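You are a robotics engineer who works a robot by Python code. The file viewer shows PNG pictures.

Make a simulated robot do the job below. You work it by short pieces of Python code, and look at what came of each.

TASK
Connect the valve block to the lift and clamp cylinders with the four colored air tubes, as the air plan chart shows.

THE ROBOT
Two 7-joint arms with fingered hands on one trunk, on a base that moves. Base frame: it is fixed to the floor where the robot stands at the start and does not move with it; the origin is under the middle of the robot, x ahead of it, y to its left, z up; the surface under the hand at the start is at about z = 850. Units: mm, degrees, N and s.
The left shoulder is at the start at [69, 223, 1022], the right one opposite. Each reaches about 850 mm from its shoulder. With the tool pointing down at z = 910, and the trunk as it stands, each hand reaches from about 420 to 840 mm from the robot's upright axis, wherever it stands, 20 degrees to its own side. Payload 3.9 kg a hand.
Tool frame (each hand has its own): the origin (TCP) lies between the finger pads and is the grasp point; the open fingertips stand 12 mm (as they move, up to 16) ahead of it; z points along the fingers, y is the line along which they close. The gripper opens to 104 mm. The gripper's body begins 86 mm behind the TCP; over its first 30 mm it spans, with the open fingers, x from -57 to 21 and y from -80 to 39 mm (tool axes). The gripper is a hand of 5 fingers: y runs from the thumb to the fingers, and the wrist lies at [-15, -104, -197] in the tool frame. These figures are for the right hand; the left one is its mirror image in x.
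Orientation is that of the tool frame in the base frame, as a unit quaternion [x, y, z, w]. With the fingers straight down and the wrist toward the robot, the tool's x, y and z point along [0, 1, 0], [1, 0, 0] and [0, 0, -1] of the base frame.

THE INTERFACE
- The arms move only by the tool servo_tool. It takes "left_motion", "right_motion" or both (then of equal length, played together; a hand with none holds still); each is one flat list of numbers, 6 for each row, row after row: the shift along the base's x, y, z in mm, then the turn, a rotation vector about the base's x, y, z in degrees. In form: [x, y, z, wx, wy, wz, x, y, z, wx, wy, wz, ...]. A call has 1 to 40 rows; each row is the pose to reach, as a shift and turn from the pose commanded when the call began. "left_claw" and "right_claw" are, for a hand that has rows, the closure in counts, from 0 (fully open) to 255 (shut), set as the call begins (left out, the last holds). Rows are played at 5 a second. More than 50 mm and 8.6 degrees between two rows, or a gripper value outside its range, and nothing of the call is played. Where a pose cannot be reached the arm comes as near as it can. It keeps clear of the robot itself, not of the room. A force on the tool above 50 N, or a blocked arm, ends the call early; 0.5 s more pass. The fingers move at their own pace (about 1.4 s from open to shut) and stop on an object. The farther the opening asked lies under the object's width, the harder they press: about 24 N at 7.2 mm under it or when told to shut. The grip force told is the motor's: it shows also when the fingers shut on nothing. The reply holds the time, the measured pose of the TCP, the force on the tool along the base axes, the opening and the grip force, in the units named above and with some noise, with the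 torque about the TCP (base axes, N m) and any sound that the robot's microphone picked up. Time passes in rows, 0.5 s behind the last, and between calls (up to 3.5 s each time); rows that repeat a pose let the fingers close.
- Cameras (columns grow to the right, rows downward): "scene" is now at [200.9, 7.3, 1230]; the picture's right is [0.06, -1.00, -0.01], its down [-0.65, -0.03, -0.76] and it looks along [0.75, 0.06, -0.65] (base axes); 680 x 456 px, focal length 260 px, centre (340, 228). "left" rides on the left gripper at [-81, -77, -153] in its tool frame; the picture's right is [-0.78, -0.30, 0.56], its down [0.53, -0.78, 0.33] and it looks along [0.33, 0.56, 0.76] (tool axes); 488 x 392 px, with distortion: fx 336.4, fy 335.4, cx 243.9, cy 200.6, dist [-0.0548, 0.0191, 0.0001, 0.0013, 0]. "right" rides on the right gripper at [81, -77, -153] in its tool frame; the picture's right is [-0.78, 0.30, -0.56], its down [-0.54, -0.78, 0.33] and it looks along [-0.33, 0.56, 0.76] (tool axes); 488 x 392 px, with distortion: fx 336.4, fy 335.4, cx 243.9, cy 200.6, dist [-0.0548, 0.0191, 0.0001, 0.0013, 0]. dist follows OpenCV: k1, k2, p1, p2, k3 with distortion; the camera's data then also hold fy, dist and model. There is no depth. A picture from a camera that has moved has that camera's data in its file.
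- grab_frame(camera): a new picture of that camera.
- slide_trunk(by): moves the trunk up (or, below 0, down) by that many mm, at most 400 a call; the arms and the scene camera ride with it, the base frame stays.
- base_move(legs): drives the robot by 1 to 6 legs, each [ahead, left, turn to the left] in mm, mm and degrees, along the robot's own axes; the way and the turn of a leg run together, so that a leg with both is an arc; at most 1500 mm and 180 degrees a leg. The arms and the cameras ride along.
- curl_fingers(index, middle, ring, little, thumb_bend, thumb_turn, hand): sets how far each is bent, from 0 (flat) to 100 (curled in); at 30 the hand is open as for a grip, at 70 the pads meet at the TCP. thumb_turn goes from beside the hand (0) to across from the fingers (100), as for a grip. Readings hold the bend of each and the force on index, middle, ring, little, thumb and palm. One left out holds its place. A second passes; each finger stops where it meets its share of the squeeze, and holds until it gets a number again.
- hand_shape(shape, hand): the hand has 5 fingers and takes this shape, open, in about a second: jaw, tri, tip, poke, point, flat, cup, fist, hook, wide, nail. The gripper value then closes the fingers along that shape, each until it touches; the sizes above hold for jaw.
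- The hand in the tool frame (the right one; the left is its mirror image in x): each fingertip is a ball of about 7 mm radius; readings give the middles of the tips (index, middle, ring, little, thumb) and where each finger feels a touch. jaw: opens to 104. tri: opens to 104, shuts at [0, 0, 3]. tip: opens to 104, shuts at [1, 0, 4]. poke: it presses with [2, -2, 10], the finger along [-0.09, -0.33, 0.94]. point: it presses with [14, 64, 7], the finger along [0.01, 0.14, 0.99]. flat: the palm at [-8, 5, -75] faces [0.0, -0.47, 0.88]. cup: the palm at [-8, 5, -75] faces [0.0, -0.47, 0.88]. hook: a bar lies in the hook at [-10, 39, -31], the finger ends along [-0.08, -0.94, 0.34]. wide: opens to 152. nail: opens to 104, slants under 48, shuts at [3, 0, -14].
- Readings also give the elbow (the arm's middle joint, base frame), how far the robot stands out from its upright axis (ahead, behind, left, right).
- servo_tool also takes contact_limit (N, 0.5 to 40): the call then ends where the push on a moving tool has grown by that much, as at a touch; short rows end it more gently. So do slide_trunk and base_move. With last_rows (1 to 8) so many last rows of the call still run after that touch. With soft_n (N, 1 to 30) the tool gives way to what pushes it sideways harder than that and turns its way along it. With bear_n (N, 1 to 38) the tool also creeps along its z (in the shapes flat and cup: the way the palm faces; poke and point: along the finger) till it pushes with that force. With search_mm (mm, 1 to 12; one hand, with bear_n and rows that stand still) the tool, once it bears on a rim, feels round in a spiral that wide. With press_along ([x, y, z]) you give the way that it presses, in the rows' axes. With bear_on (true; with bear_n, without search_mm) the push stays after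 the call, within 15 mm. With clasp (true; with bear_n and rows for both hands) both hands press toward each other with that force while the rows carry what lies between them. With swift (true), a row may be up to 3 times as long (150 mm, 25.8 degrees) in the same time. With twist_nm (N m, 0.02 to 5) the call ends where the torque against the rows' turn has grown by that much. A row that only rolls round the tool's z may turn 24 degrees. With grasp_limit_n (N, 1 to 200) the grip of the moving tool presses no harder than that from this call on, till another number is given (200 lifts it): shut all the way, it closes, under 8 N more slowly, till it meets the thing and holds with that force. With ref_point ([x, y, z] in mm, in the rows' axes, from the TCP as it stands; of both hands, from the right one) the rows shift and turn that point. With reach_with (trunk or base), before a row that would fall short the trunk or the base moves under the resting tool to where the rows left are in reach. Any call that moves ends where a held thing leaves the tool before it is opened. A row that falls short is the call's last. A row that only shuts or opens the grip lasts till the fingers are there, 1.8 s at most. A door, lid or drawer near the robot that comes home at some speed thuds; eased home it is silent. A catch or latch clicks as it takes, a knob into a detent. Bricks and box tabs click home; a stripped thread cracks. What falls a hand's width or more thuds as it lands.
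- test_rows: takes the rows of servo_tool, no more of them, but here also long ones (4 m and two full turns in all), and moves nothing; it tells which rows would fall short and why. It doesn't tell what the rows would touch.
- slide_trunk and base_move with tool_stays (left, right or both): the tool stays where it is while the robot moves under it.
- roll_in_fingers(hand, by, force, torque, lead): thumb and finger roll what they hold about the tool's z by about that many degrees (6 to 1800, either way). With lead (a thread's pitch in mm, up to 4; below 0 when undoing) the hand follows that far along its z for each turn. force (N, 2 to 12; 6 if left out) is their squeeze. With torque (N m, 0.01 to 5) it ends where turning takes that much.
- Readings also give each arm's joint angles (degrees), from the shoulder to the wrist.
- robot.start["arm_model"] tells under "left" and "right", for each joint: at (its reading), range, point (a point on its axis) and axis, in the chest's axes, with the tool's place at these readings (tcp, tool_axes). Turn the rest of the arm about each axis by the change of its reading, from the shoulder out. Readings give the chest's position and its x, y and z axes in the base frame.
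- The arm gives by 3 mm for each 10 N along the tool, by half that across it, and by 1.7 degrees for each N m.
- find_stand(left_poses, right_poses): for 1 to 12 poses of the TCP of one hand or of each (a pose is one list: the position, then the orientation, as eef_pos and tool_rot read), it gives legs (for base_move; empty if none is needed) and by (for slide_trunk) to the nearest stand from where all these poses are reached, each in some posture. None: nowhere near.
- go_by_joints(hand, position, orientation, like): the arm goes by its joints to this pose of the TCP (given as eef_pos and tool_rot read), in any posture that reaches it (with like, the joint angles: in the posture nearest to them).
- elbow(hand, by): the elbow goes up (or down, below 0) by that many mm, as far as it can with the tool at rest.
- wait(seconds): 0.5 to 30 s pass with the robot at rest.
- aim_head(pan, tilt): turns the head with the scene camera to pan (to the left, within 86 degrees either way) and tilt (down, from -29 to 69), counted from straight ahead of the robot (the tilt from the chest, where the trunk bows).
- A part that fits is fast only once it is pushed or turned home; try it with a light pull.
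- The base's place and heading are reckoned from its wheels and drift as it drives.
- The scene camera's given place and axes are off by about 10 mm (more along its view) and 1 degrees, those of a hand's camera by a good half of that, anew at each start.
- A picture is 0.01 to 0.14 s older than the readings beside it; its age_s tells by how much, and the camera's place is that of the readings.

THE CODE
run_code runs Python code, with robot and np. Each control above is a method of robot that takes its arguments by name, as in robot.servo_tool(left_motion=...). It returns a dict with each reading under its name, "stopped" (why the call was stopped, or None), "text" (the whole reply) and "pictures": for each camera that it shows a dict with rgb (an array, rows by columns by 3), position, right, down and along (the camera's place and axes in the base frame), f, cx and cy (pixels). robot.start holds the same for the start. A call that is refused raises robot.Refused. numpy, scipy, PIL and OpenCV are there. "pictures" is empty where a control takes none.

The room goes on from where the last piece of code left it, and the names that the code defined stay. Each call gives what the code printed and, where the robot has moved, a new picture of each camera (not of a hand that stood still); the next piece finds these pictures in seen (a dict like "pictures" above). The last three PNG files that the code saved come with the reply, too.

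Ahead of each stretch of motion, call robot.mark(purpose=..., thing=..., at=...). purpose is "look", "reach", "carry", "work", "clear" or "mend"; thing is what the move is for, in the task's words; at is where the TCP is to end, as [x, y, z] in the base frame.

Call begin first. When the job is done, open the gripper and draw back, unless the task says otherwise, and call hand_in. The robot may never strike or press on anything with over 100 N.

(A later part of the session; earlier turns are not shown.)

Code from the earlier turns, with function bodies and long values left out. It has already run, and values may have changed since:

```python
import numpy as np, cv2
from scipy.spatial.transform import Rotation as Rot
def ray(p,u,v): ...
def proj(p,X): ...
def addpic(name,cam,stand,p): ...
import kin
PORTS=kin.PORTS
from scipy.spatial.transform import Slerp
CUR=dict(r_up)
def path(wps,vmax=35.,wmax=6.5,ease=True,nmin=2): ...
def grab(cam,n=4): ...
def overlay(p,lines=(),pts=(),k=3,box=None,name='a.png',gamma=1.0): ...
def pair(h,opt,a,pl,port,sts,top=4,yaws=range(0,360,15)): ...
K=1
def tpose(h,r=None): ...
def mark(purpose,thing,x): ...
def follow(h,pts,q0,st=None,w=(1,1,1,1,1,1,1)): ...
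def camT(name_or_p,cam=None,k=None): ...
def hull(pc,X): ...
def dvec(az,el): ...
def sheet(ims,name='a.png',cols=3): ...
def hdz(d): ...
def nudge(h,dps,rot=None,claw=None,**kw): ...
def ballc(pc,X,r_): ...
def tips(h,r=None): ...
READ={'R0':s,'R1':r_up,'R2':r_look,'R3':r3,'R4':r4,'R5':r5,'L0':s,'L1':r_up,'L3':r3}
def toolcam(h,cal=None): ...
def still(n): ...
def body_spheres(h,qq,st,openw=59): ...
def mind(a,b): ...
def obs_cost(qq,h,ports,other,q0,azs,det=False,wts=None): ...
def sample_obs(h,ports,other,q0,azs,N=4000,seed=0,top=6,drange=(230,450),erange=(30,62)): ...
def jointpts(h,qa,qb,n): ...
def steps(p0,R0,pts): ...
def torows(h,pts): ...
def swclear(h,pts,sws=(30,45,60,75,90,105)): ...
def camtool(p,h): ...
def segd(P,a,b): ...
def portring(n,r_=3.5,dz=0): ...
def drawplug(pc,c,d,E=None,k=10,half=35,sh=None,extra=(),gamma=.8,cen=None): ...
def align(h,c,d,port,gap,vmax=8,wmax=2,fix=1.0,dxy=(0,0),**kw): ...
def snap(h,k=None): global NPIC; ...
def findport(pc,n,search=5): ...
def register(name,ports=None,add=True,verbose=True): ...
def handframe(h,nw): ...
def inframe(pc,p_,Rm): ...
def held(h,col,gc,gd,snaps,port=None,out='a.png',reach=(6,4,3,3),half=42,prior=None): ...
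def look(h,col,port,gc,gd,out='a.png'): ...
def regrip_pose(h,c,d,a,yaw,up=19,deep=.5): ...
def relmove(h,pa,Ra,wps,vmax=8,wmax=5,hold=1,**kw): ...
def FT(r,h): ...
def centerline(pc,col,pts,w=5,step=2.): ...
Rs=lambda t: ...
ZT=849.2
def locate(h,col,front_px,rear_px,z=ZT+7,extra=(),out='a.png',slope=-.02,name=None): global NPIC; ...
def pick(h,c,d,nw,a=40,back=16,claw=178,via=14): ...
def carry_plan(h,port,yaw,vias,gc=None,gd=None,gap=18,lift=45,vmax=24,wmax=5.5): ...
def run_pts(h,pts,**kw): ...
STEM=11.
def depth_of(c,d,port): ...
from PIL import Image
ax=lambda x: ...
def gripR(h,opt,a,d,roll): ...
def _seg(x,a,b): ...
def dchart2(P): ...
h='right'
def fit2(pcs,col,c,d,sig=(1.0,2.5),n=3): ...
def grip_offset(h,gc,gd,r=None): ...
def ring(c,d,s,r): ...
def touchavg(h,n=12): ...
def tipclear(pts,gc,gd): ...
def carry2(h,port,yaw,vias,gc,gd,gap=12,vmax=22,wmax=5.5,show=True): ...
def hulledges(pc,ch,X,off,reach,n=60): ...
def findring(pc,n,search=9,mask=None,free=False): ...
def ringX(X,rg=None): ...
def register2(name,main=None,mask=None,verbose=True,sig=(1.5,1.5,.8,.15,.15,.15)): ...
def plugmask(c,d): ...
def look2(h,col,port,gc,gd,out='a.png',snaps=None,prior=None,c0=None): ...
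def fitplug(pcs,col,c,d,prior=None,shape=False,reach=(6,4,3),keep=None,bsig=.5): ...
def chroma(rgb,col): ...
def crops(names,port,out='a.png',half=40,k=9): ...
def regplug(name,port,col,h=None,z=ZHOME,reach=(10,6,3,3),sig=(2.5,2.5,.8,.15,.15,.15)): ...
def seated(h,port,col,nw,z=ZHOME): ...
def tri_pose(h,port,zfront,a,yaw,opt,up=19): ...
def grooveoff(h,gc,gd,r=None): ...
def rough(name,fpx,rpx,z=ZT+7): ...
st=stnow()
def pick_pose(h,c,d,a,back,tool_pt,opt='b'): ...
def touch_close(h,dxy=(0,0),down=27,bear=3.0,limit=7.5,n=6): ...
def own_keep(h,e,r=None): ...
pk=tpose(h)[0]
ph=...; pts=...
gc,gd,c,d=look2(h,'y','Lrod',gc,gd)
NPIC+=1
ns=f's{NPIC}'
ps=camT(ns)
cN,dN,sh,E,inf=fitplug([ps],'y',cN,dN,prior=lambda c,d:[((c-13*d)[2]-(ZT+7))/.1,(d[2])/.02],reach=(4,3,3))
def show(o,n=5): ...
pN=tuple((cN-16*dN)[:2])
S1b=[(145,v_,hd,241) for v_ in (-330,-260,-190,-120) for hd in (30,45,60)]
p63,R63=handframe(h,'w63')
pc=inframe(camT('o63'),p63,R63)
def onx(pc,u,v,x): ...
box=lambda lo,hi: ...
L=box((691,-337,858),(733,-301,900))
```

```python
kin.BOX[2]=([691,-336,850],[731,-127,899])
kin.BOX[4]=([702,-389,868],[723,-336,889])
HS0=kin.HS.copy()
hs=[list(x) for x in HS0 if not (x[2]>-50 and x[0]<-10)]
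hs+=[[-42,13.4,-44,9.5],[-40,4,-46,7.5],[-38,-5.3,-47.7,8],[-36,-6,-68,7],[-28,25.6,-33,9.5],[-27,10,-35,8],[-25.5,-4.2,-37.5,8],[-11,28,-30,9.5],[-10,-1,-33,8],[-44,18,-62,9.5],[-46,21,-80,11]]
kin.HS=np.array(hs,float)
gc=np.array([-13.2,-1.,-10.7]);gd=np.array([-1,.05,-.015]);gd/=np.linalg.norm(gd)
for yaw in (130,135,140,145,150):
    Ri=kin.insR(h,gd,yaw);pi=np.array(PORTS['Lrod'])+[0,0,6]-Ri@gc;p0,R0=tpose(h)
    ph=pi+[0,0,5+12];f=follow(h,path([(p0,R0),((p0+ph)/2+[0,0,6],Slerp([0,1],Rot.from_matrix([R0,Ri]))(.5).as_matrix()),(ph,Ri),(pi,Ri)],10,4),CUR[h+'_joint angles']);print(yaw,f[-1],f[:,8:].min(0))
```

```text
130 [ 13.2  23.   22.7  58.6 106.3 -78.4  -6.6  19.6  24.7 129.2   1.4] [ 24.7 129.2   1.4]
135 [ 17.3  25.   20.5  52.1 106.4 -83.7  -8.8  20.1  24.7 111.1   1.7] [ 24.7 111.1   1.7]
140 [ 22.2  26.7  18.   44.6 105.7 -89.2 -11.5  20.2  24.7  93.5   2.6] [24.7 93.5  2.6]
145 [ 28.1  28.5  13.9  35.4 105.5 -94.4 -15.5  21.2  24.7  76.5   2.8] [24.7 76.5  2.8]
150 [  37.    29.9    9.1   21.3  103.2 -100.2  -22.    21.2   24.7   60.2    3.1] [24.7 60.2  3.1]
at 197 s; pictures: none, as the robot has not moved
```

```python
Ri=kin.insR(h,gd,140);ph=np.array(PORTS['Lrod'])+[0,0,STEM+12]-Ri@gc;p_,R_=handframe(h,'w70')
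mark('carry','yellow tube plug to lift rod-end port',ph-[0,0,17])
r=relmove(h,p_,R_,[((p_+ph)/2+[0,0,6],Slerp([0,1],Rot.from_matrix([R_,Ri]))(.5).as_matrix()),(ph,Ri)],vmax=10,wmax=5,hold=1,grasp_limit_n=14);print(r['right_fingertips'])
gc,gd,c,d=look2(h,'y','Lrod',gc,gd)
Image.fromarray(camT(f'o{NPIC}')['rgb'].astype(np.uint8)).resize((976,784),Image.LANCZOS).save('b.png')
```

```text
t 200.5 stopped: None | trunk [-394.0, -3.0] chest [ 123.8 -434.6 1278.8]
right T [ 705.  -310.2  952.3] F(t) [-0.3 -0.2 -0.3] Tq [-0.01, -0.01, 0.0] w 7.4 gf 6.3 ff [6.0, 0.0, 0.0, 0.0, 6.1, 0.1] 
    q [19.3, 27.3, 17.4, 51.5, 108.0, -87.0, -7.5] sw 23 clear 42
  >> right_touch : [[0.4, 4.8, -10.2], None, None, None, [1.0, -7.7, -11.3]]
  >> right joints allow a turn about the tool's z of : [110.0, -30.0]
[[3.3, 9.7, -13.0], [-8.6, -1.2, -58.7], [-25.5, -5.3, -65.7], [-37.2, -6.0, -70.6], [2.9, -14.0, -15.0]]
!! main port not found in w72
o72 pe [0.31, -0.0, 0.48, -0.01, 0.08, 0.04] {'Lrear': [-0.3, -0.0], 'Lrod': [0.0, 0.0], 'Crear': [-0.2, -0.0]}
w72 pe [0.46, -0.6, -0.04, 0.06, -0.01, 0.0] {'B': [-0.2, 0.1], 'C': [-0.0, -0.2], 'Lrear': [0.2, 0.0]}
!! main port not found in w72
in hand [-12.6  -0.8 -13.2] [-0.979, 0.055, -0.198] [(38, -0.3, 0.39), (50, -0.35, 0.15)] 
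front [ 713.9 -320.1  939.4] dir [0.145, -0.115, -0.983] tilt 10.7 tcp(cam)-tcp(read) [-0.1 -0.4 -0.2]
tip - port [ 3.5 -3.4 11.5]
outward of index 3.0, of thumb 4.9; pinch 15.3 behind the front
at 200 s; pictures: scene, right, a.png, b.png
```

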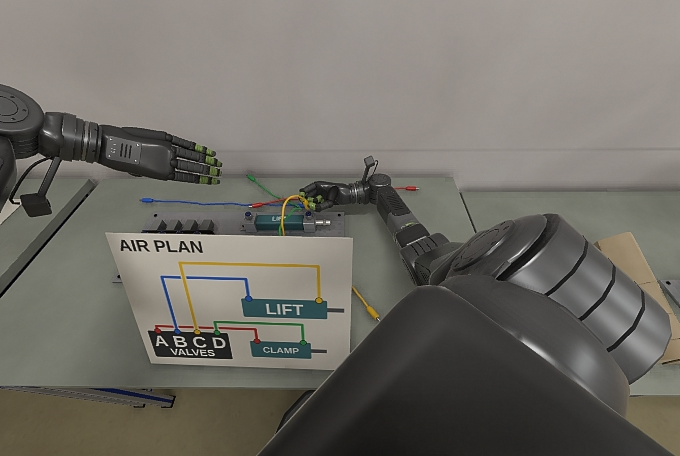

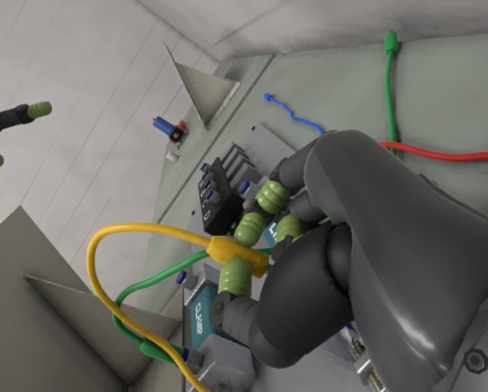

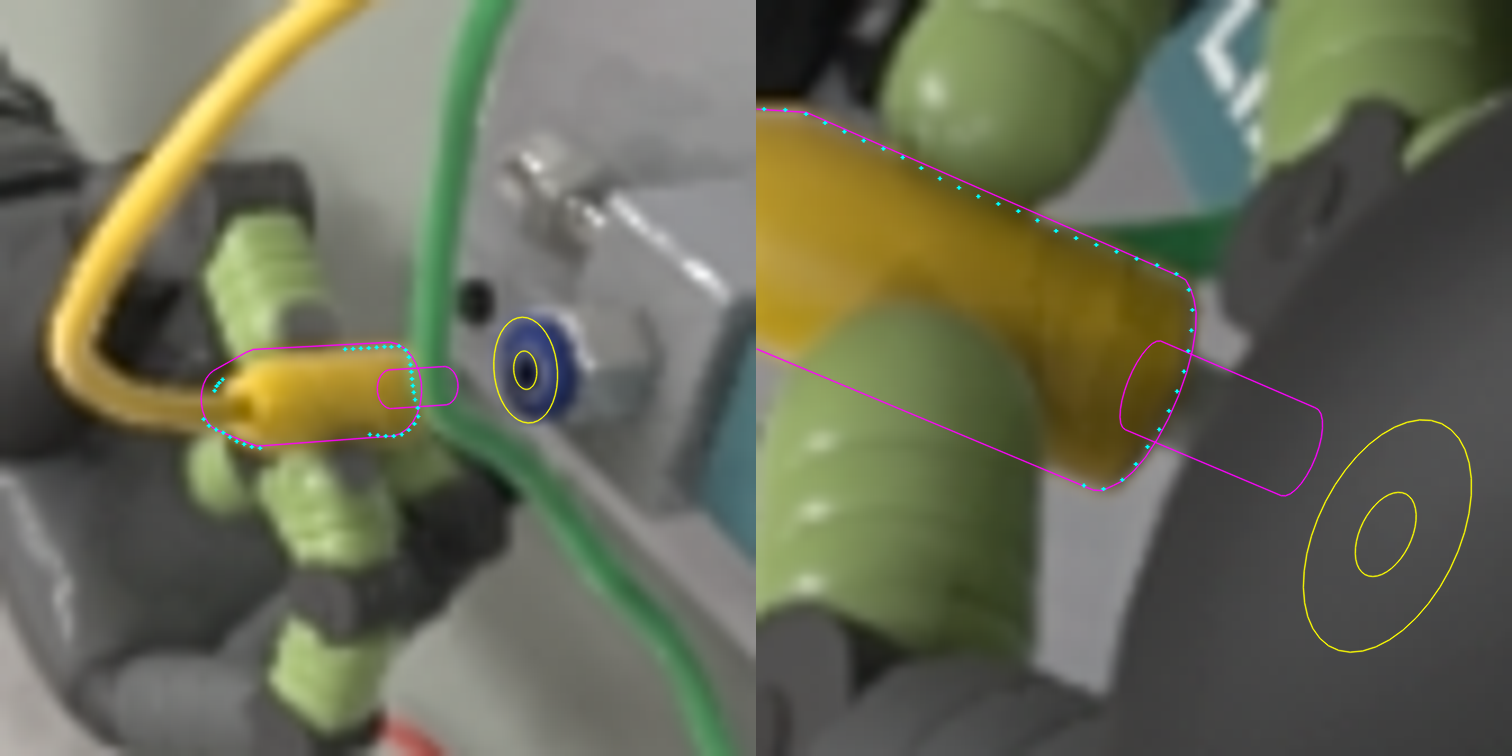

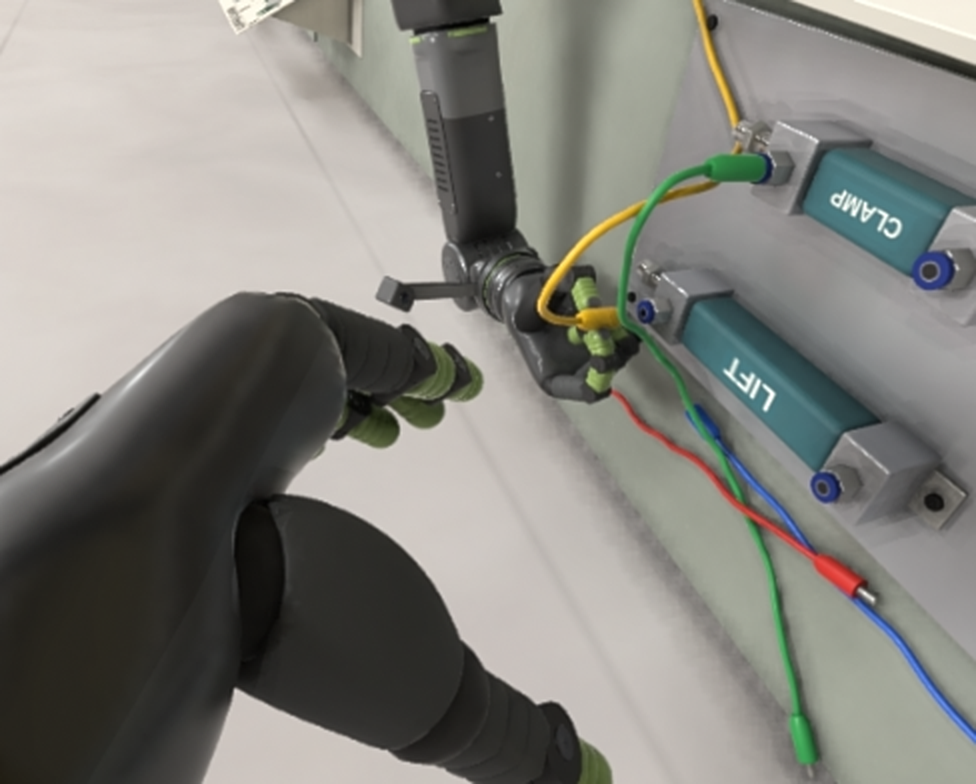

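```python
def held(h,col,gc,gd,snaps,port=None,out='a.png',reach=(6,4,3,3),half=42,prior=None,extra=(),quiet=False):
    pcs=[];info=[]
    for sn in snaps:
        nw=sn[-1];p_,Rm=handframe(h,nw);f=np.array(READ[nw][h+'_fingertips'])
        for no in sn[:-1]:
            if no: pcs.append(inframe(camT(no),p_,Rm));info.append(('o',f,READ[nw]))
        pcs.append(inframe(camT(nw),p_,Rm));info.append(('w',f,READ[nw]))
    def kp(i,e):
        kind,f,rr=info[i];pc=pcs[i]
        if kind=='w': return own_keep(h,e,rr)
        ok=np.ones(len(e),bool);m=(f[0]+f[4])/2;v=pc['position']-m;v/=np.linalg.norm(v)
        for j,rad in ((0,8.5),(4,10)):
            dist=np.linalg.norm(f[j]-pc['position']);k_=(f[j]-m)@v/np.linalg.norm(f[j]-m)
            if k_>-.45: ok&=np.linalg.norm(e-proj(pc,f[j])[0],axis=1)>(rad if k_>.35 else 7)*pc['f']/dist
        return ok
    gc,gd,sh,E,inf=fitplug(pcs,col,gc,gd,keep=kp,reach=reach,prior=prior)
    c,d=p_+Rm@gc,Rm@gd
    if not quiet: print('in hand',gc,np.round(gd,3).tolist(),inf,'\nfront',c,'dir',np.round(d,3).tolist(),'tilt %.1f'%np.degrees(np.arccos(-d[2])),'tcp(cam)-tcp(read)',p_-tpose(h,READ[nw])[0])
    ex=[]
    if port:
        if not quiet: print('tip - port',c+STEM*d-PORTS[port])
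        ex=[((portring(port,r_)-p_)@Rm,(255,255,0)) for r_ in (2.9,8)]
    m=len([x for x in snaps[-1] if x])
    if out: sheet([drawplug(pc,gc,gd,e,k=(9 if m<3 else 6),half=half,extra=ex,cen=gc-6*gd) for pc,e in list(zip(pcs,E))[-m:]],out)
    return gc,gd,c,d
def chroma(rgb,col):
    f=rgb.astype(np.float32);r_,g_,b_=f[...,0],f[...,1],f[...,2]
    return {'g':np.minimum(.7*g_+.3*b_-r_,g_-b_),'r':r_-np.maximum(g_,b_),'b':b_-np.maximum(r_,g_),'y':np.minimum(np.minimum(2.2*(r_-.7*g_-.3*b_),r_-b_),1.5*(g_-b_)),'ring':b_-g_}[col]*1.3
NPIC+=1;ns=f's{NPIC}';addpic(ns,'scene',K,grab('scene',10));register2(ns)
for gz in (0.05,-.05,-.15):
    g1,g2,c_,d_=held(h,'y',gc,gd,[('o72','w72')],'Lrod',out=None,prior=lambda c,d:[(d[2]-gz)/.001])
g1,g2,c_,d_=held(h,'y',gc,gd,[('o72','w72')],'Lrod',out='a.png')
pp_,RR_=handframe(h,'w70');sheet([drawplug(inframe(camT('o70'),pp_,RR_),g1,g2,None,k=12,half=28),drawplug(camT(ns),c_,d_,None,k=16,half=21,extra=[(portring('Lrod',7.6),(255,255,0))])],'b.png')
```

```text
s73 pe [-0.14, 0.43, -0.08, -0.05, -0.04, -0.05] {'D': [-0.2, 0.7], 'Lrear': [0.2, -0.4]}
in hand [-12.5   0.3 -10.5] [-0.986, 0.162, 0.05] [(51, -0.37, 0.39), (51, -0.26, 0.34)] 
front [ 712.6 -317.6  939.5] dir [0.025, 0.127, -0.992] tilt 7.5 tcp(cam)-tcp(read) [-0.1 -0.4 -0.2]
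tip - port [ 0.9  1.8 11.4]
in hand [-12.6  -0.1 -11.5] [-0.991, 0.12, -0.05] [(51, -0.36, 0.43), (51, -0.34, 0.27)] 
front [ 713.1 -318.5  939.4] dir [0.074, 0.031, -0.997] tilt 4.6 tcp(cam)-tcp(read) [-0.1 -0.4 -0.2]
tip - port [ 2.  -0.1 11.3]
in hand [-12.7  -0.4 -12.4] [-0.986, 0.076, -0.15] [(50, -0.36, 0.45), (50, -0.33, 0.17)] 
front [ 713.5 -319.4  939.3] dir [0.122, -0.067, -0.99] tilt 8.0 tcp(cam)-tcp(read) [-0.1 -0.4 -0.2]
tip - port [ 2.9 -2.1 11.3]
in hand [-12.7  -0.7 -13.1] [-0.974, 0.046, -0.221] [(51, -0.35, 0.51), (50, -0.35, 0.17)] 
front [ 713.9 -320.   939.3] dir [0.156, -0.136, -0.978] tilt 12.0 tcp(cam)-tcp(read) [-0.1 -0.4 -0.2]
tip - port [ 3.7 -3.5 11.4]
at 200 s; pictures: a.png, b.png
```

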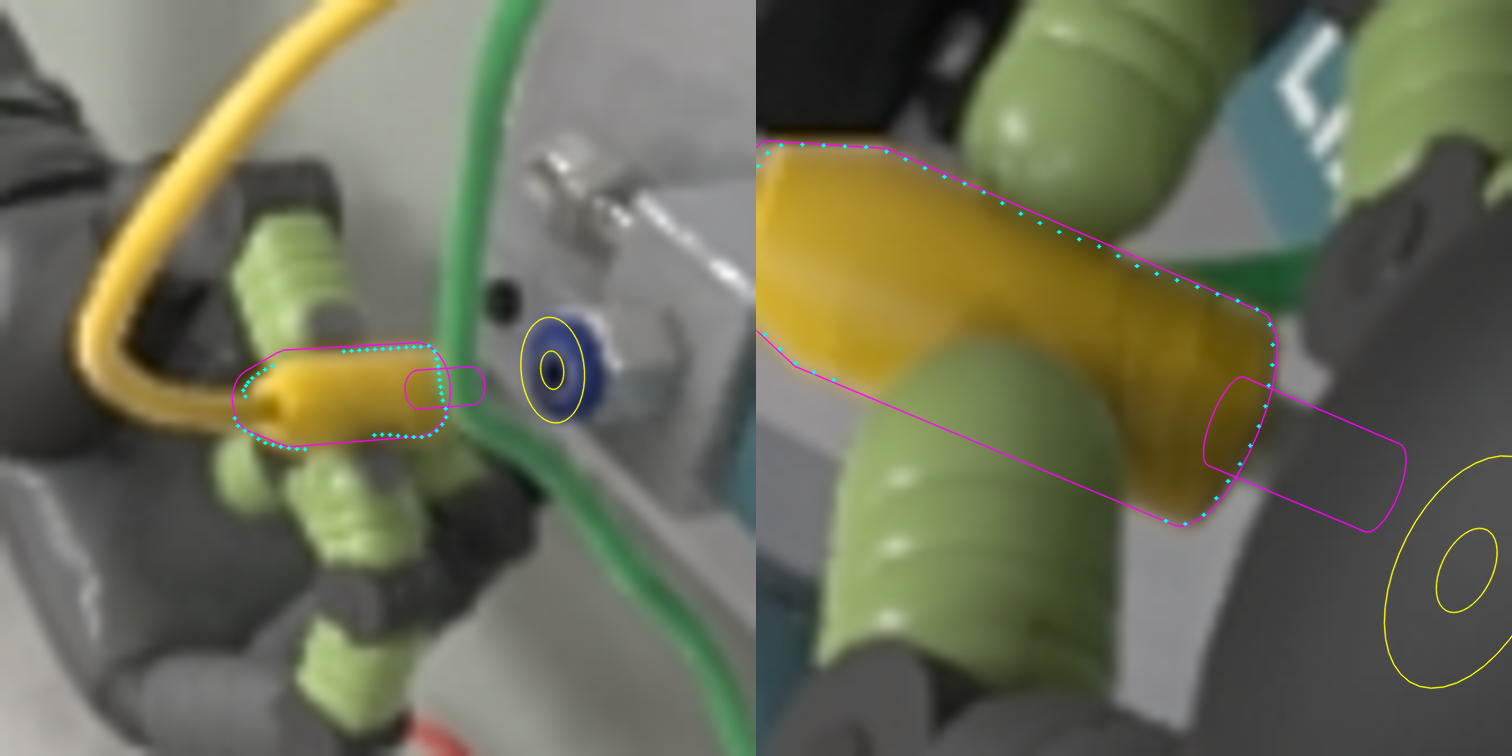

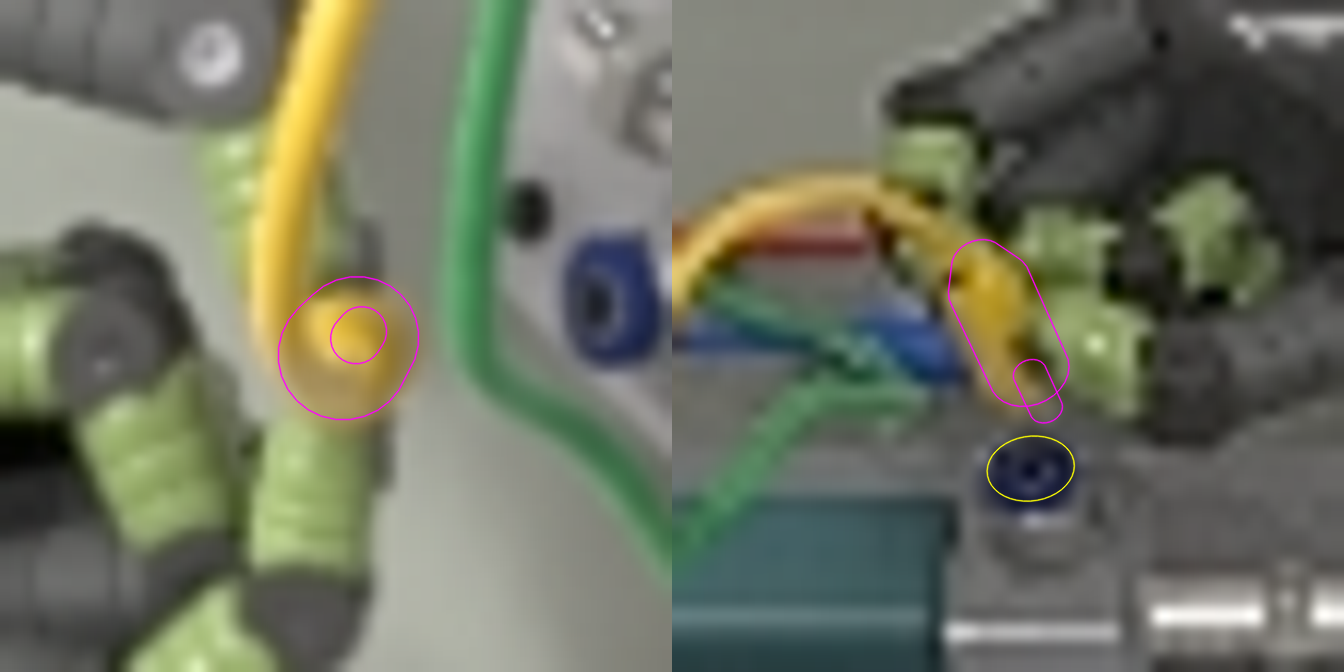

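```python
ims=[]
for nm in ('w70','w72'):
    pp_,RR_=handframe(h,nm);pcn=inframe(camT(nm),pp_,RR_)
    for gz in (None,0.0,-.2):
        pr=lambda c,d:[((c-16*d)[1]+1.6)/.4]+([] if gz is None else [(d[2]-gz)/.001])
        k1,k2,sh,E_,inf=fitplug([pcn],'y',gc,gd,reach=(5,3,3),keep=lambda i,e:own_keep(h,e),prior=pr);print(nm,gz,k1,k2.round(3).tolist(),inf,'axis at pads',k1-16*k2)
        if nm=='w72' and gz is not None: ims.append(drawplug(pcn,k1,k2,E_[0],k=9,half=42,cen=k1-15*k2,extra=[(ring(k1,k2,-33,4.5),(0,0,255)),(ring(k1,k2,-33,3),(255,0,0))]))
sheet(ims,'a.png')
pcs=[]
for a_,b_ in (('o72','w72'),('w72','w72'),('w70','w70'),(ns,'w72')):
    pp_,RR_=handframe(h,b_);pcs.append(inframe(camT(a_),pp_,RR_))
k1,k2,sh,E_,inf=fitplug(pcs[:1],'y',gc,gd,reach=(4,3,3),prior=lambda c,d:[(c[2]+12)/.3,(d[2]+.1)/.001]);print('observer only',k1,k2.round(3).tolist(),inf)
sheet([drawplug(pcs[0],k1,k2,E_[0],k=16,half=24,cen=k1-12*k2)],'b.png')
```

```text
w70 None [-12.9  -0.9 -12.7] [-0.987, 0.045, -0.156] [(51, -0.36, 0.09)] axis at pads [  2.9  -1.6 -10.2]
w70 0.0 [-13.3   0.3 -10.3] [-0.993, 0.119, -0.0] [(51, -0.24, 0.17)] axis at pads [  2.6  -1.6 -10.3]
w70 -0.2 [-12.8  -1.2 -13.4] [-0.98, 0.024, -0.2] [(51, -0.39, 0.09)] axis at pads [  2.9  -1.6 -10.2]
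w72 None [-12.6  -1.  -13.4] [-0.974, 0.04, -0.225] [(50, -0.34, 0.15)] axis at pads [ 2.9 -1.6 -9.8]
w72 0.0 [-13.3   0.7  -9.7] [-0.99, 0.143, -0.0] [(51, -0.15, 0.27)] axis at pads [ 2.5 -1.6 -9.7]
w72 -0.2 [-12.7  -0.8 -12.9] [-0.978, 0.052, -0.2] [(50, -0.33, 0.12)] axis at pads [ 2.9 -1.6 -9.7]
observer only [-12.3  -0.4 -12. ] [-0.994, 0.044, -0.1] [(67, -0.24, 0.31)]
at 200 s; pictures: a.png, b.png
```

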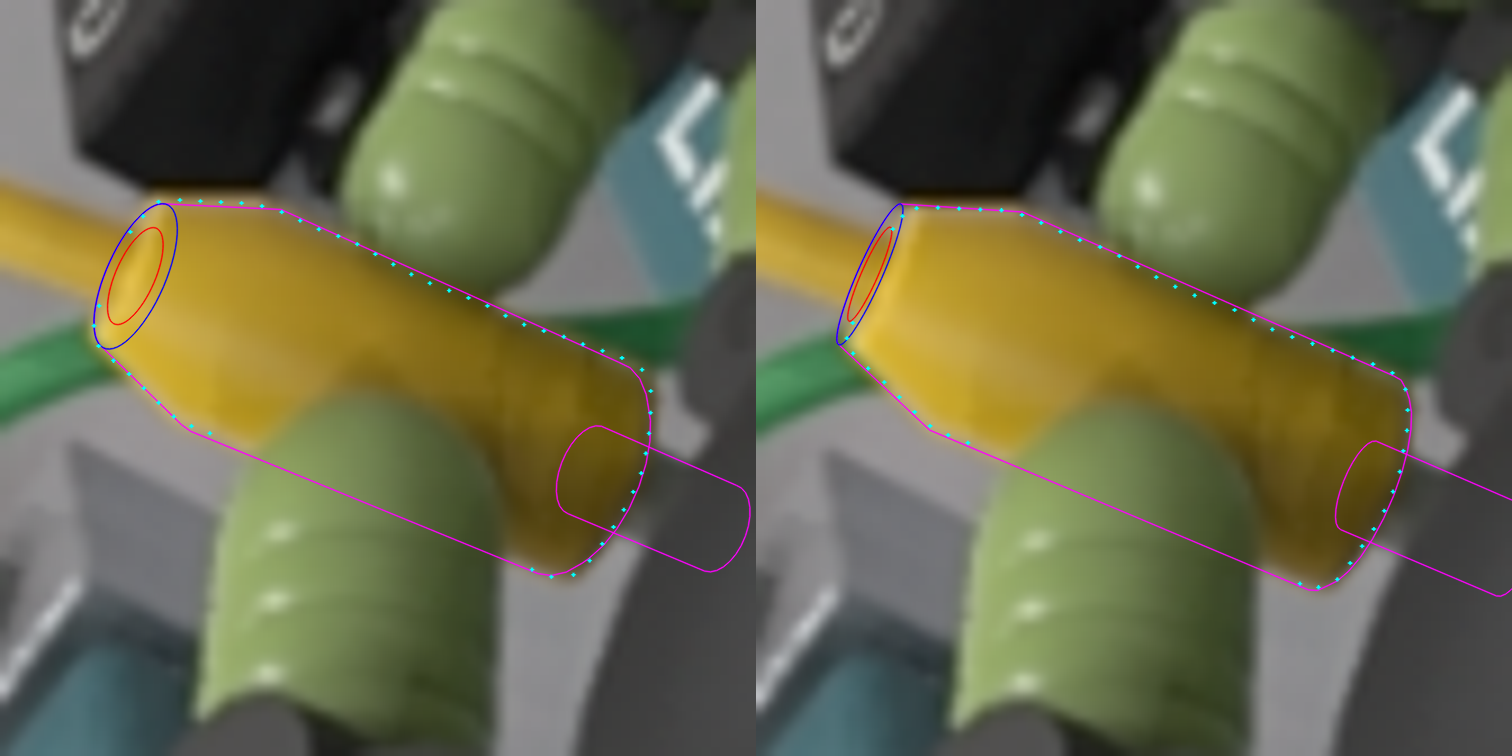

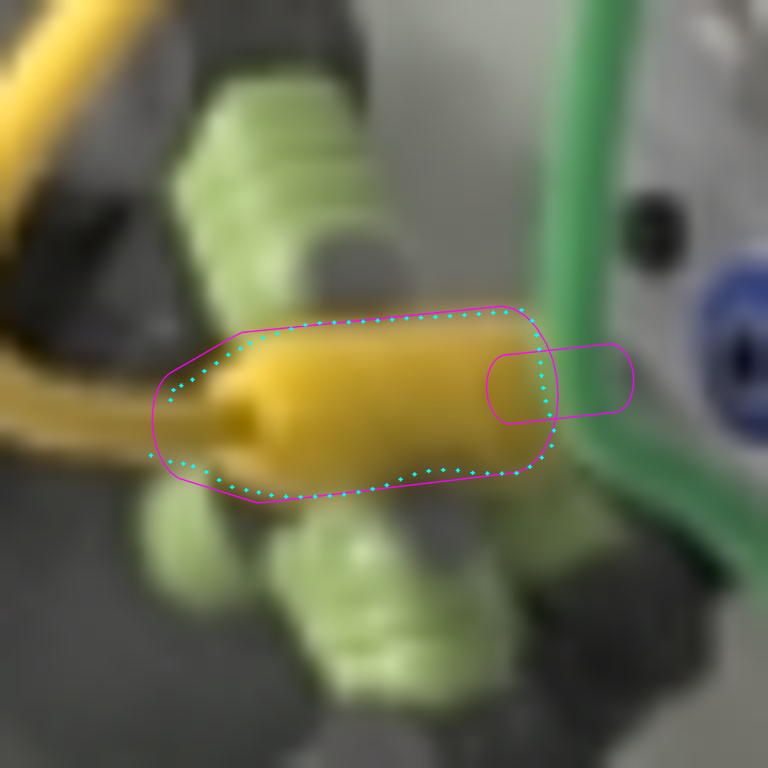

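```python
PRI=lambda c,d:[(d[2]+.185)/.004,(d[1]-.042)/.004]
gc,gd,c,d=held(h,'y',gc,gd,[('o72','w72')],'Lrod',out=None,prior=PRI)
P_=np.array(PORTS['Lrod']);gap=2.5;dp=P_-d*gap/abs(d[2])-(c+STEM*d);print(dp)
mark('work','yellow tube plug into lift rod-end port',tpose(h)[0]+dp-[0,0,8])
r=nudge(h,[dp*np.array([.6,.6,.3]),dp*np.array([1,1,.65]),dp,dp])
gc,gd,c,d=look2(h,'y','Lrod',gc,gd,prior=PRI)
```

```text
in hand [-12.8  -0.8 -12.6] [-0.982, 0.044, -0.186] [(50, -0.39, 0.51), (50, -0.32, 0.2)] 
front [ 713.5 -319.8  939.2] dir [0.128, -0.115, -0.985] tilt 9.9 tcp(cam)-tcp(read) [-0.1 -0.4 -0.2]
tip - port [ 3.  -3.  11.3]
[-3.3  3.3 -8.8]
t 201.7 stopped: None | trunk [-394.0, -3.0] chest [ 123.9 -434.5 1278.8]
right T [ 701.1 -307.7  944.3] F(t) [ 0.1 -0.6 -0.3] Tq [-0.01, -0.02, -0.01] w 7.3 gf 6.1 ff [6.8, 0.1, 0.1, 0.0, 6.5, 0.0] 
    q [19.6, 26.8, 17.0, 50.0, 107.7, -87.3, -8.8] sw 22 clear 33
  >> right_touch : [[0.3, 4.4, -8.5], None, None, None, [2.3, -8.0, -11.4]]
  >> right joints allow a turn about the tool's z of : [110.0, -30.0]
!! main port not found in w74
o74 pe [0.26, 0.14, 0.02, 0.01, 0.02, 0.03] {'Lrear': [-0.1, -0.0], 'Lrod': [0.0, -0.0], 'Crear': [0.0, 0.1]}
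w74 pe [0.4, 0.12, -0.01, 0.05, 0.04, 0.03] {'A': [0.2, -0.2], 'C': [-0.0, -0.1], 'D': [-0.2, -0.1], 'Lrear': [0.1, 0.2]}
!! main port not found in w74
in hand [-13.1  -0.8 -12.4] [-0.982, 0.043, -0.185] [(42, -0.21, 0.17), (50, -0.3, 0.21)] 
front [ 709.2 -315.9  929.8] dir [0.127, -0.114, -0.985] tilt 9.8 tcp(cam)-tcp(read) [-0.3  0.7 -1.2]
tip - port [-1.3  0.9  1.9]
outward of index 3.7, of thumb 5.2; pinch 15.4 behind the front
at 202 s; pictures: scene, right, a.png
```

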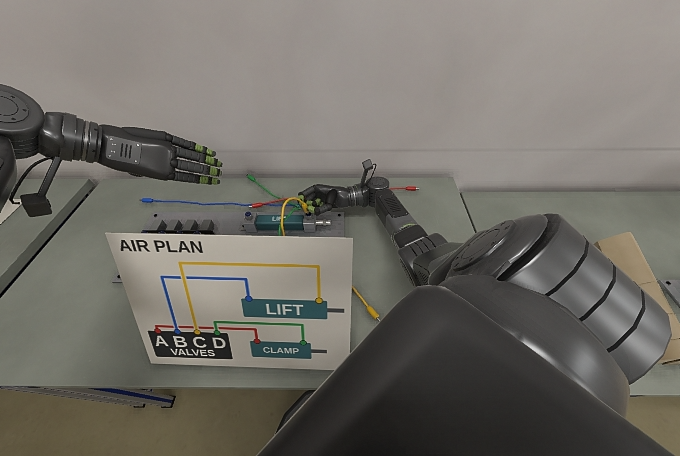

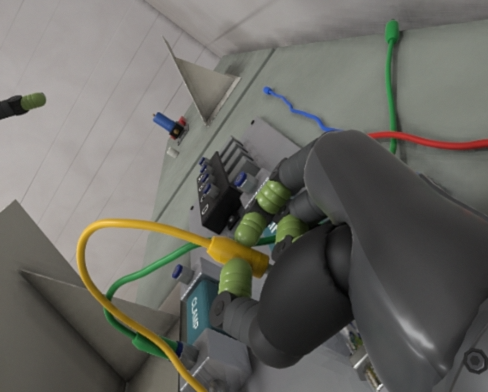

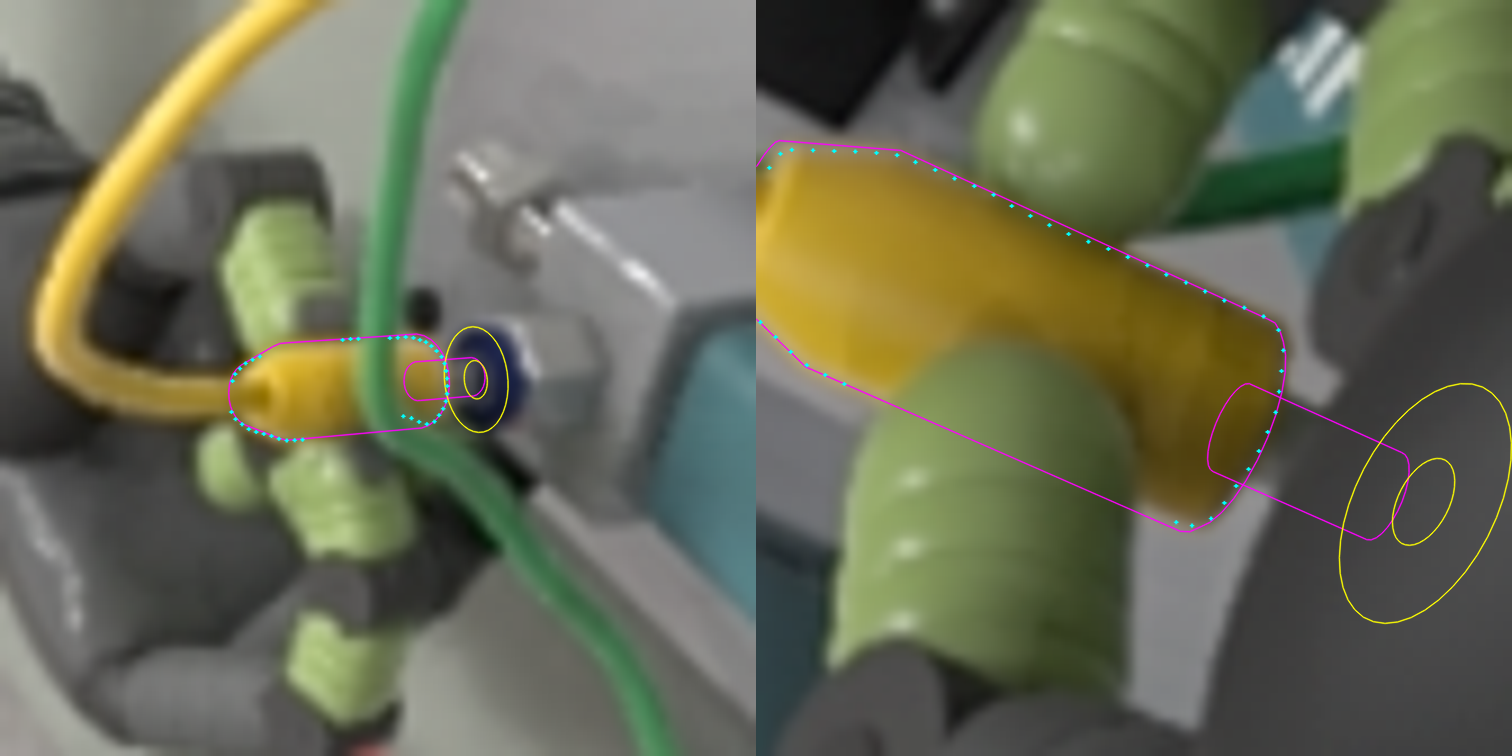

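```python
bk=np.array([.78,-.62,0])
seq=[(.5,1),(1.0,2.0),(1.5,3.0),(2.4,4.0),(3.6,4.8),(4.8,5.6),(5.8,6.4),(6.0,7.4)]
r=nudge(h,[b*bk-[0,0,z] for b,z in seq],contact_limit=3.5);print(r['right_fingertips'])
gc,gd,c,d=look2(h,'y','Lrod',gc,gd,prior=lambda c,d:[((c-16*d)[1]+1.6)/.4]);print('depth',depth_of(c,d,'Lrod'))
```

```text
t 203.6 stopped: stopped in row 7 (right hand): the force on the tool changed by as much as was asked; the commanded pose now lies on the row's line, as far along as the tool got | trunk [-394.0, -3.0] chest [ 124.  -434.6 1278.8]
right T [ 701.8 -309.7  942.1] F(t) [0.5 0.3 0.2] Tq [-0.01, -0.01, 0.02] w 6.4 gf 11.7 ff [11.2, 0.0, 0.0, 0.0, 11.1, 0.1] 
    q [20.2, 27.0, 16.9, 48.4, 107.6, -87.8, -9.7] sw 22 clear 30
  >> right_touch : [[-0.1, 3.6, -9.1], None, None, None, [2.2, -8.1, -10.2]]
  >> right joints allow a turn about the tool's z of : [110.0, -20.0]
  >> stopped in row 7 (right hand) : the force on the tool changed by as much as was asked; the commanded pose now lies on the row's line, as far along as the tool got
[[4.2, 8.8, -12.4], [-8.6, -1.2, -58.7], [-25.5, -5.3, -65.7], [-37.2, -6.0, -70.6], [2.3, -13.6, -14.8]]
!! main port not found in w75
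o75 pe [0.27, -0.0, 0.29, -0.04, 0.05, 0.02] {'Lrear': [-0.3, -0.1], 'Lrod': [0.0, 0.0], 'Crear': [-0.0, -0.1]}
w75 pe [1.09, -0.89, -0.02, 0.08, 0.05, 0.02] {'A': [0.1, 0.0], 'C': [-0.0, -0.1], 'D': [-0.2, -0.1], 'Lrear': [0.2, 0.0]}
!! main port not found in w75
in hand [-13.1  -0.8 -11.9] [-0.984, 0.052, -0.169] [(42, -0.33, 0.24), (50, -0.32, 0.18)] 
front [ 710.8 -317.1  927.2] dir [0.119, -0.099, -0.988] tilt 8.9 tcp(cam)-tcp(read) [ 0.9  1.3 -1.7]
tip - port [ 0.2 -0.1 -0.8]
outward of index 3.4, of thumb 5.4; pinch 15.9 behind the front
depth 0.8161071629536991
at 204 s; pictures: scene, right, a.png
```

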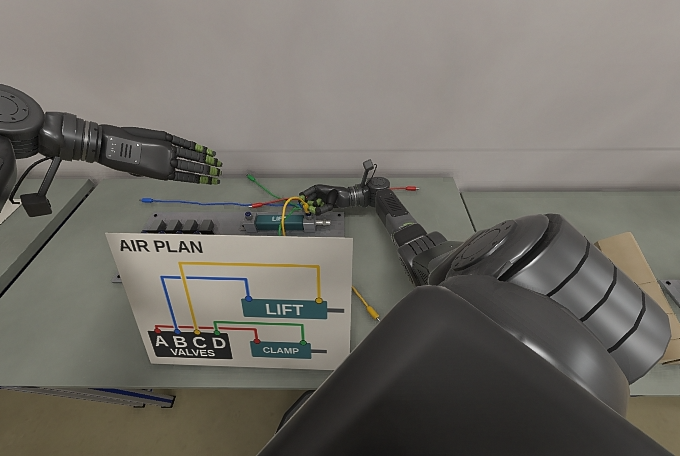

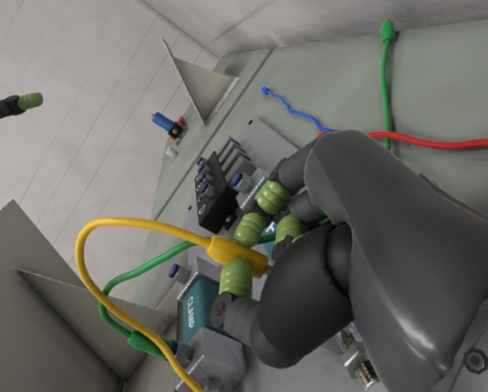

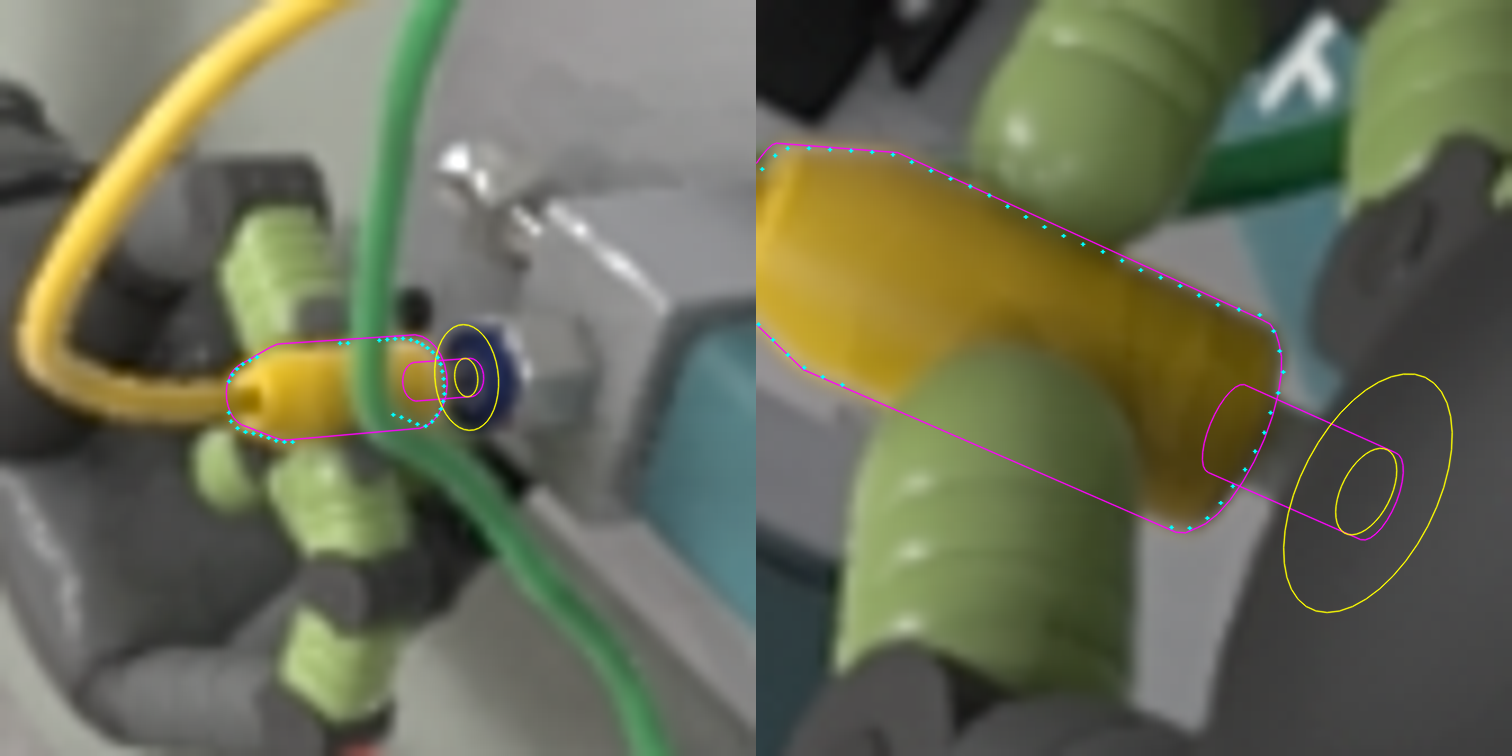

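```python
p_,R_=handframe(h,f'w{NPIC}')
for db,dz in [(0,0),(1,-1),(2,-1),(4,-1),(4.5,-3),(4.5,-5),(6,-5)]:
    P,rr=kin.hpts(h,p_+db*bk+[0,0,dz],R_);cl=kin.dlow(P)-rr;i=cl.argmin();print(db,dz,round(cl[i],1),kin.HS[i],P[i])
print(r['text'][-900:])
po=camT(f'o{NPIC}');u_=proj(po,P_)[0].astype(int);Image.fromarray(po['rgb'].astype(np.uint8)).crop((u_[0]-45,u_[1]-35,u_[0]+35,u_[1]+45)).resize((1120,1120),Image.LANCZOS).point(lambda v:int(255*(v/255)**.7)).save('a.png')
sc=grab('scene',8);Image.fromarray(sc['rgb'].astype(np.uint8)).crop((285,185,345,235)).resize((1080,900),Image.LANCZOS).point(lambda v:int(255*(v/255)**.7)).save('b.png')
```

```text
0 0 0.3 [-40.    4.  -46.    7.5] [ 738.8 -336.1  899.5]
1 -1 1.1 [-40.    4.  -46.    7.5] [ 739.6 -336.7  898.5]
2 -1 1.9 [-40.    4.  -46.    7.5] [ 740.3 -337.3  898.5]
4 -1 3.7 [-40.    4.  -46.    7.5] [ 741.9 -338.6  898.5]
4.5 -3 4.1 [-40.    4.  -46.    7.5] [ 742.3 -338.9  896.5]
4.5 -5 3.1 [-25.5  -4.2 -37.5   8. ] [ 731.2 -339.3  909.6]
6 -5 3.4 [-25.5  -4.2 -37.5   8. ] [ 732.3 -340.2  909.6]
nd: [75.0, 100.0, 100.0, 100.0, 50.0, 100.0]
right_finger forces: [11.2, 0.0, 0.0, 0.0, 11.1, 0.1]
right_fingertips: [[4.2, 8.8, -12.4], [-8.6, -1.2, -58.7], [-25.5, -5.3, -65.7], [-37.2, -6.0, -70.6], [2.3, -13.6, -14.8]]
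right_touch: [[-0.1, 3.6, -9.1], -, -, -, [2.2, -8.1, -10.2]]
right_joint angles: [20.2, 27.0, 16.9, 48.4, 107.6, -87.8, -9.7]
right_elbow: [689.8, -326.4, 1016.0]
right joints allow a turn about the tool's z of: [110.0, -20.0]
trunk travel left (down, up): [-394.0, -3.0]
robot x, y, heading: [296.7, -314.7, 69.8]
stands out: [625.0, 297.0, 285.0, 586.0]
chest position: [286.2, -341.2, 1278.8]
chest axes: [[0.3452, 0.9385, -0.0019], [-0.9385, 0.3452, 0.002], [0.0025, 0.0011, 1.0]]
head pan, tilt: [-45.0, 52.0]
stopped in row 7 (right hand): the force on the tool changed by as much as was asked; the commanded pose now lies on the row's line, as far along as the tool got
at 204 s; pictures: a.png, b.png
```

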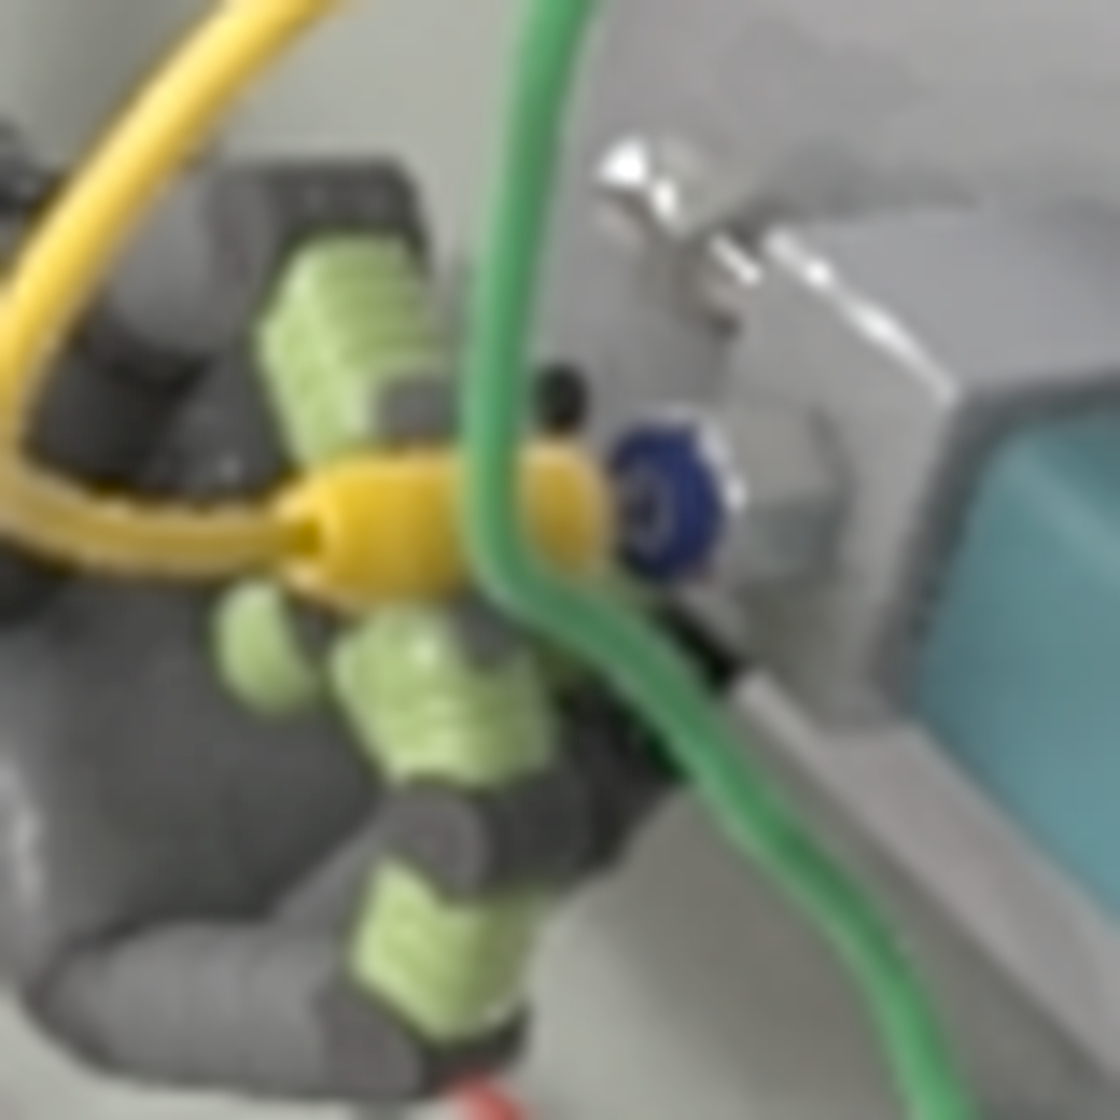

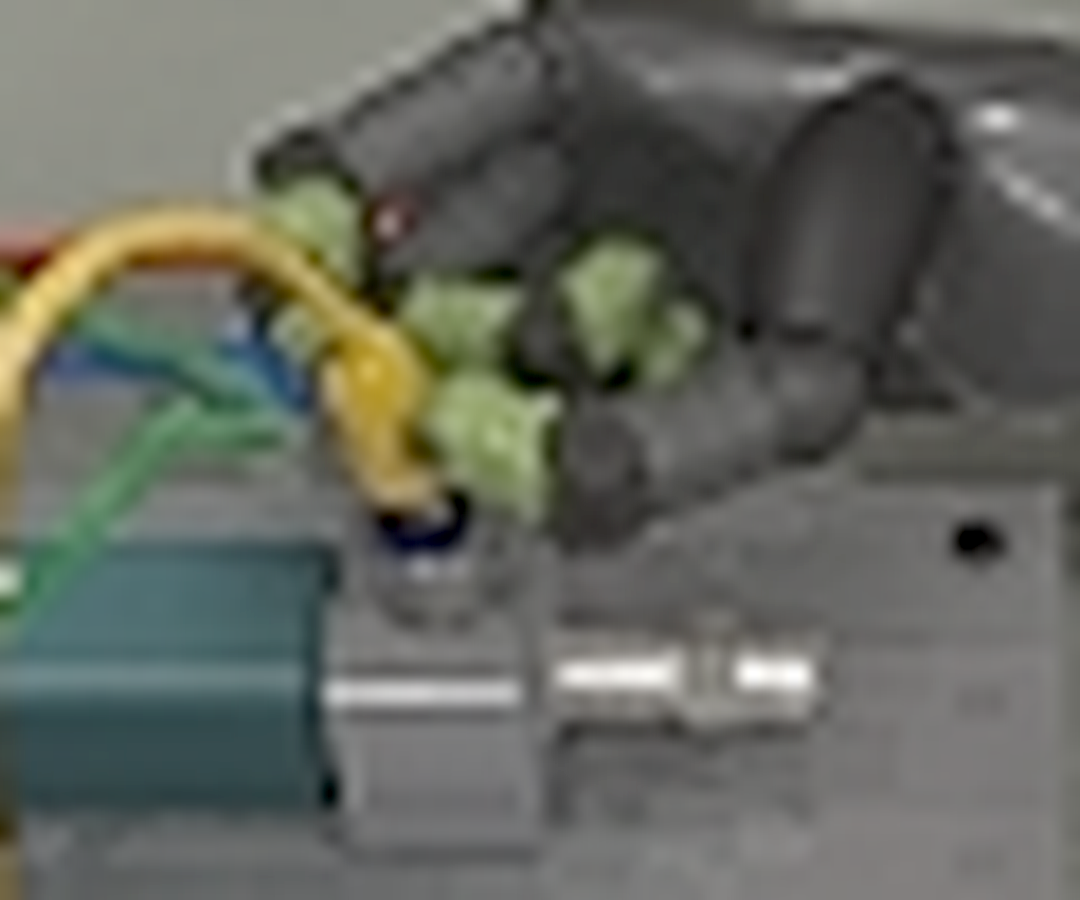

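```python
r=nudge(h,[b*bk for b in (0,0,.8,1.6,2.4,3.2,4.0,4.6,4.6,4.6)],bear_n=3,press_along=[0,0,-1],grasp_limit_n=7);print(r['right_fingertips'],FT(r,h))
gc,gd,c,d=look2(h,'y','Lrod',gc,gd,prior=lambda c,d:[((c-16*d)[1]+1.6)/.4]);print('depth',depth_of(c,d,'Lrod'))
```

```text
t 206.1 stopped: None | trunk [-394.0, -3.0] chest [ 123.5 -434.4 1278.8]
right T [ 704.9 -311.5  940.4] F(t) [-1.4  0.6  1.4] Tq [0.04, -0.02, -0.02] w 7.1 gf 3.4 ff [5.2, 0.0, 0.0, 0.0, 5.0, 0.1] 
    q [21.2, 27.3, 16.8, 46.2, 107.5, -88.5, -10.9] sw 22 clear 28
  >> left_mean force : [0.09, -0.21, 0.1]
  >> right_mean force : [-0.42, 0.28, 1.71]
  >> right_touch : [[0.9, 4.0, -9.7], None, None, None, [1.2, -8.3, -10.5]]
  >> right joints allow a turn about the tool's z of : [110.0, -20.0]
[[4.2, 8.8, -12.4], [-7.7, -2.6, -54.6], [-25.1, -6.7, -61.6], [-36.2, -6.9, -68.4], [3.2, -13.9, -15.3]] [-0.3  0.4  1.7]
!! main port not found in w76
o76 pe [0.37, 0.03, 0.23, -0.04, 0.05, 0.01] {'Lrear': [-0.2, -0.1], 'Lrod': [0.0, 0.0], 'Crear': [-0.0, -0.1]}
w76 pe [0.91, -0.51, -0.01, 0.07, 0.03, 0.01] {'A': [-0.0, 0.0], 'C': [-0.0, -0.3], 'Lrear': [0.1, 0.1]}
!! main port not found in w76
in hand [-12.3  -1.2  -9.5] [-0.999, 0.025, -0.033] [(43, -0.22, 0.13), (49, -0.23, 0.13)] 
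front [ 711.5 -317.5  925.4] dir [-0.003, -0.033, -0.999] tilt 1.9 tcp(cam)-tcp(read) [ 0.7  1.4 -2.7]
tip - port [-0.4  0.1 -2.8]
outward of index 3.4, of thumb 6.3; pinch 15.8 behind the front
depth 2.768958499470614
at 206 s; pictures: scene, right, a.png
```

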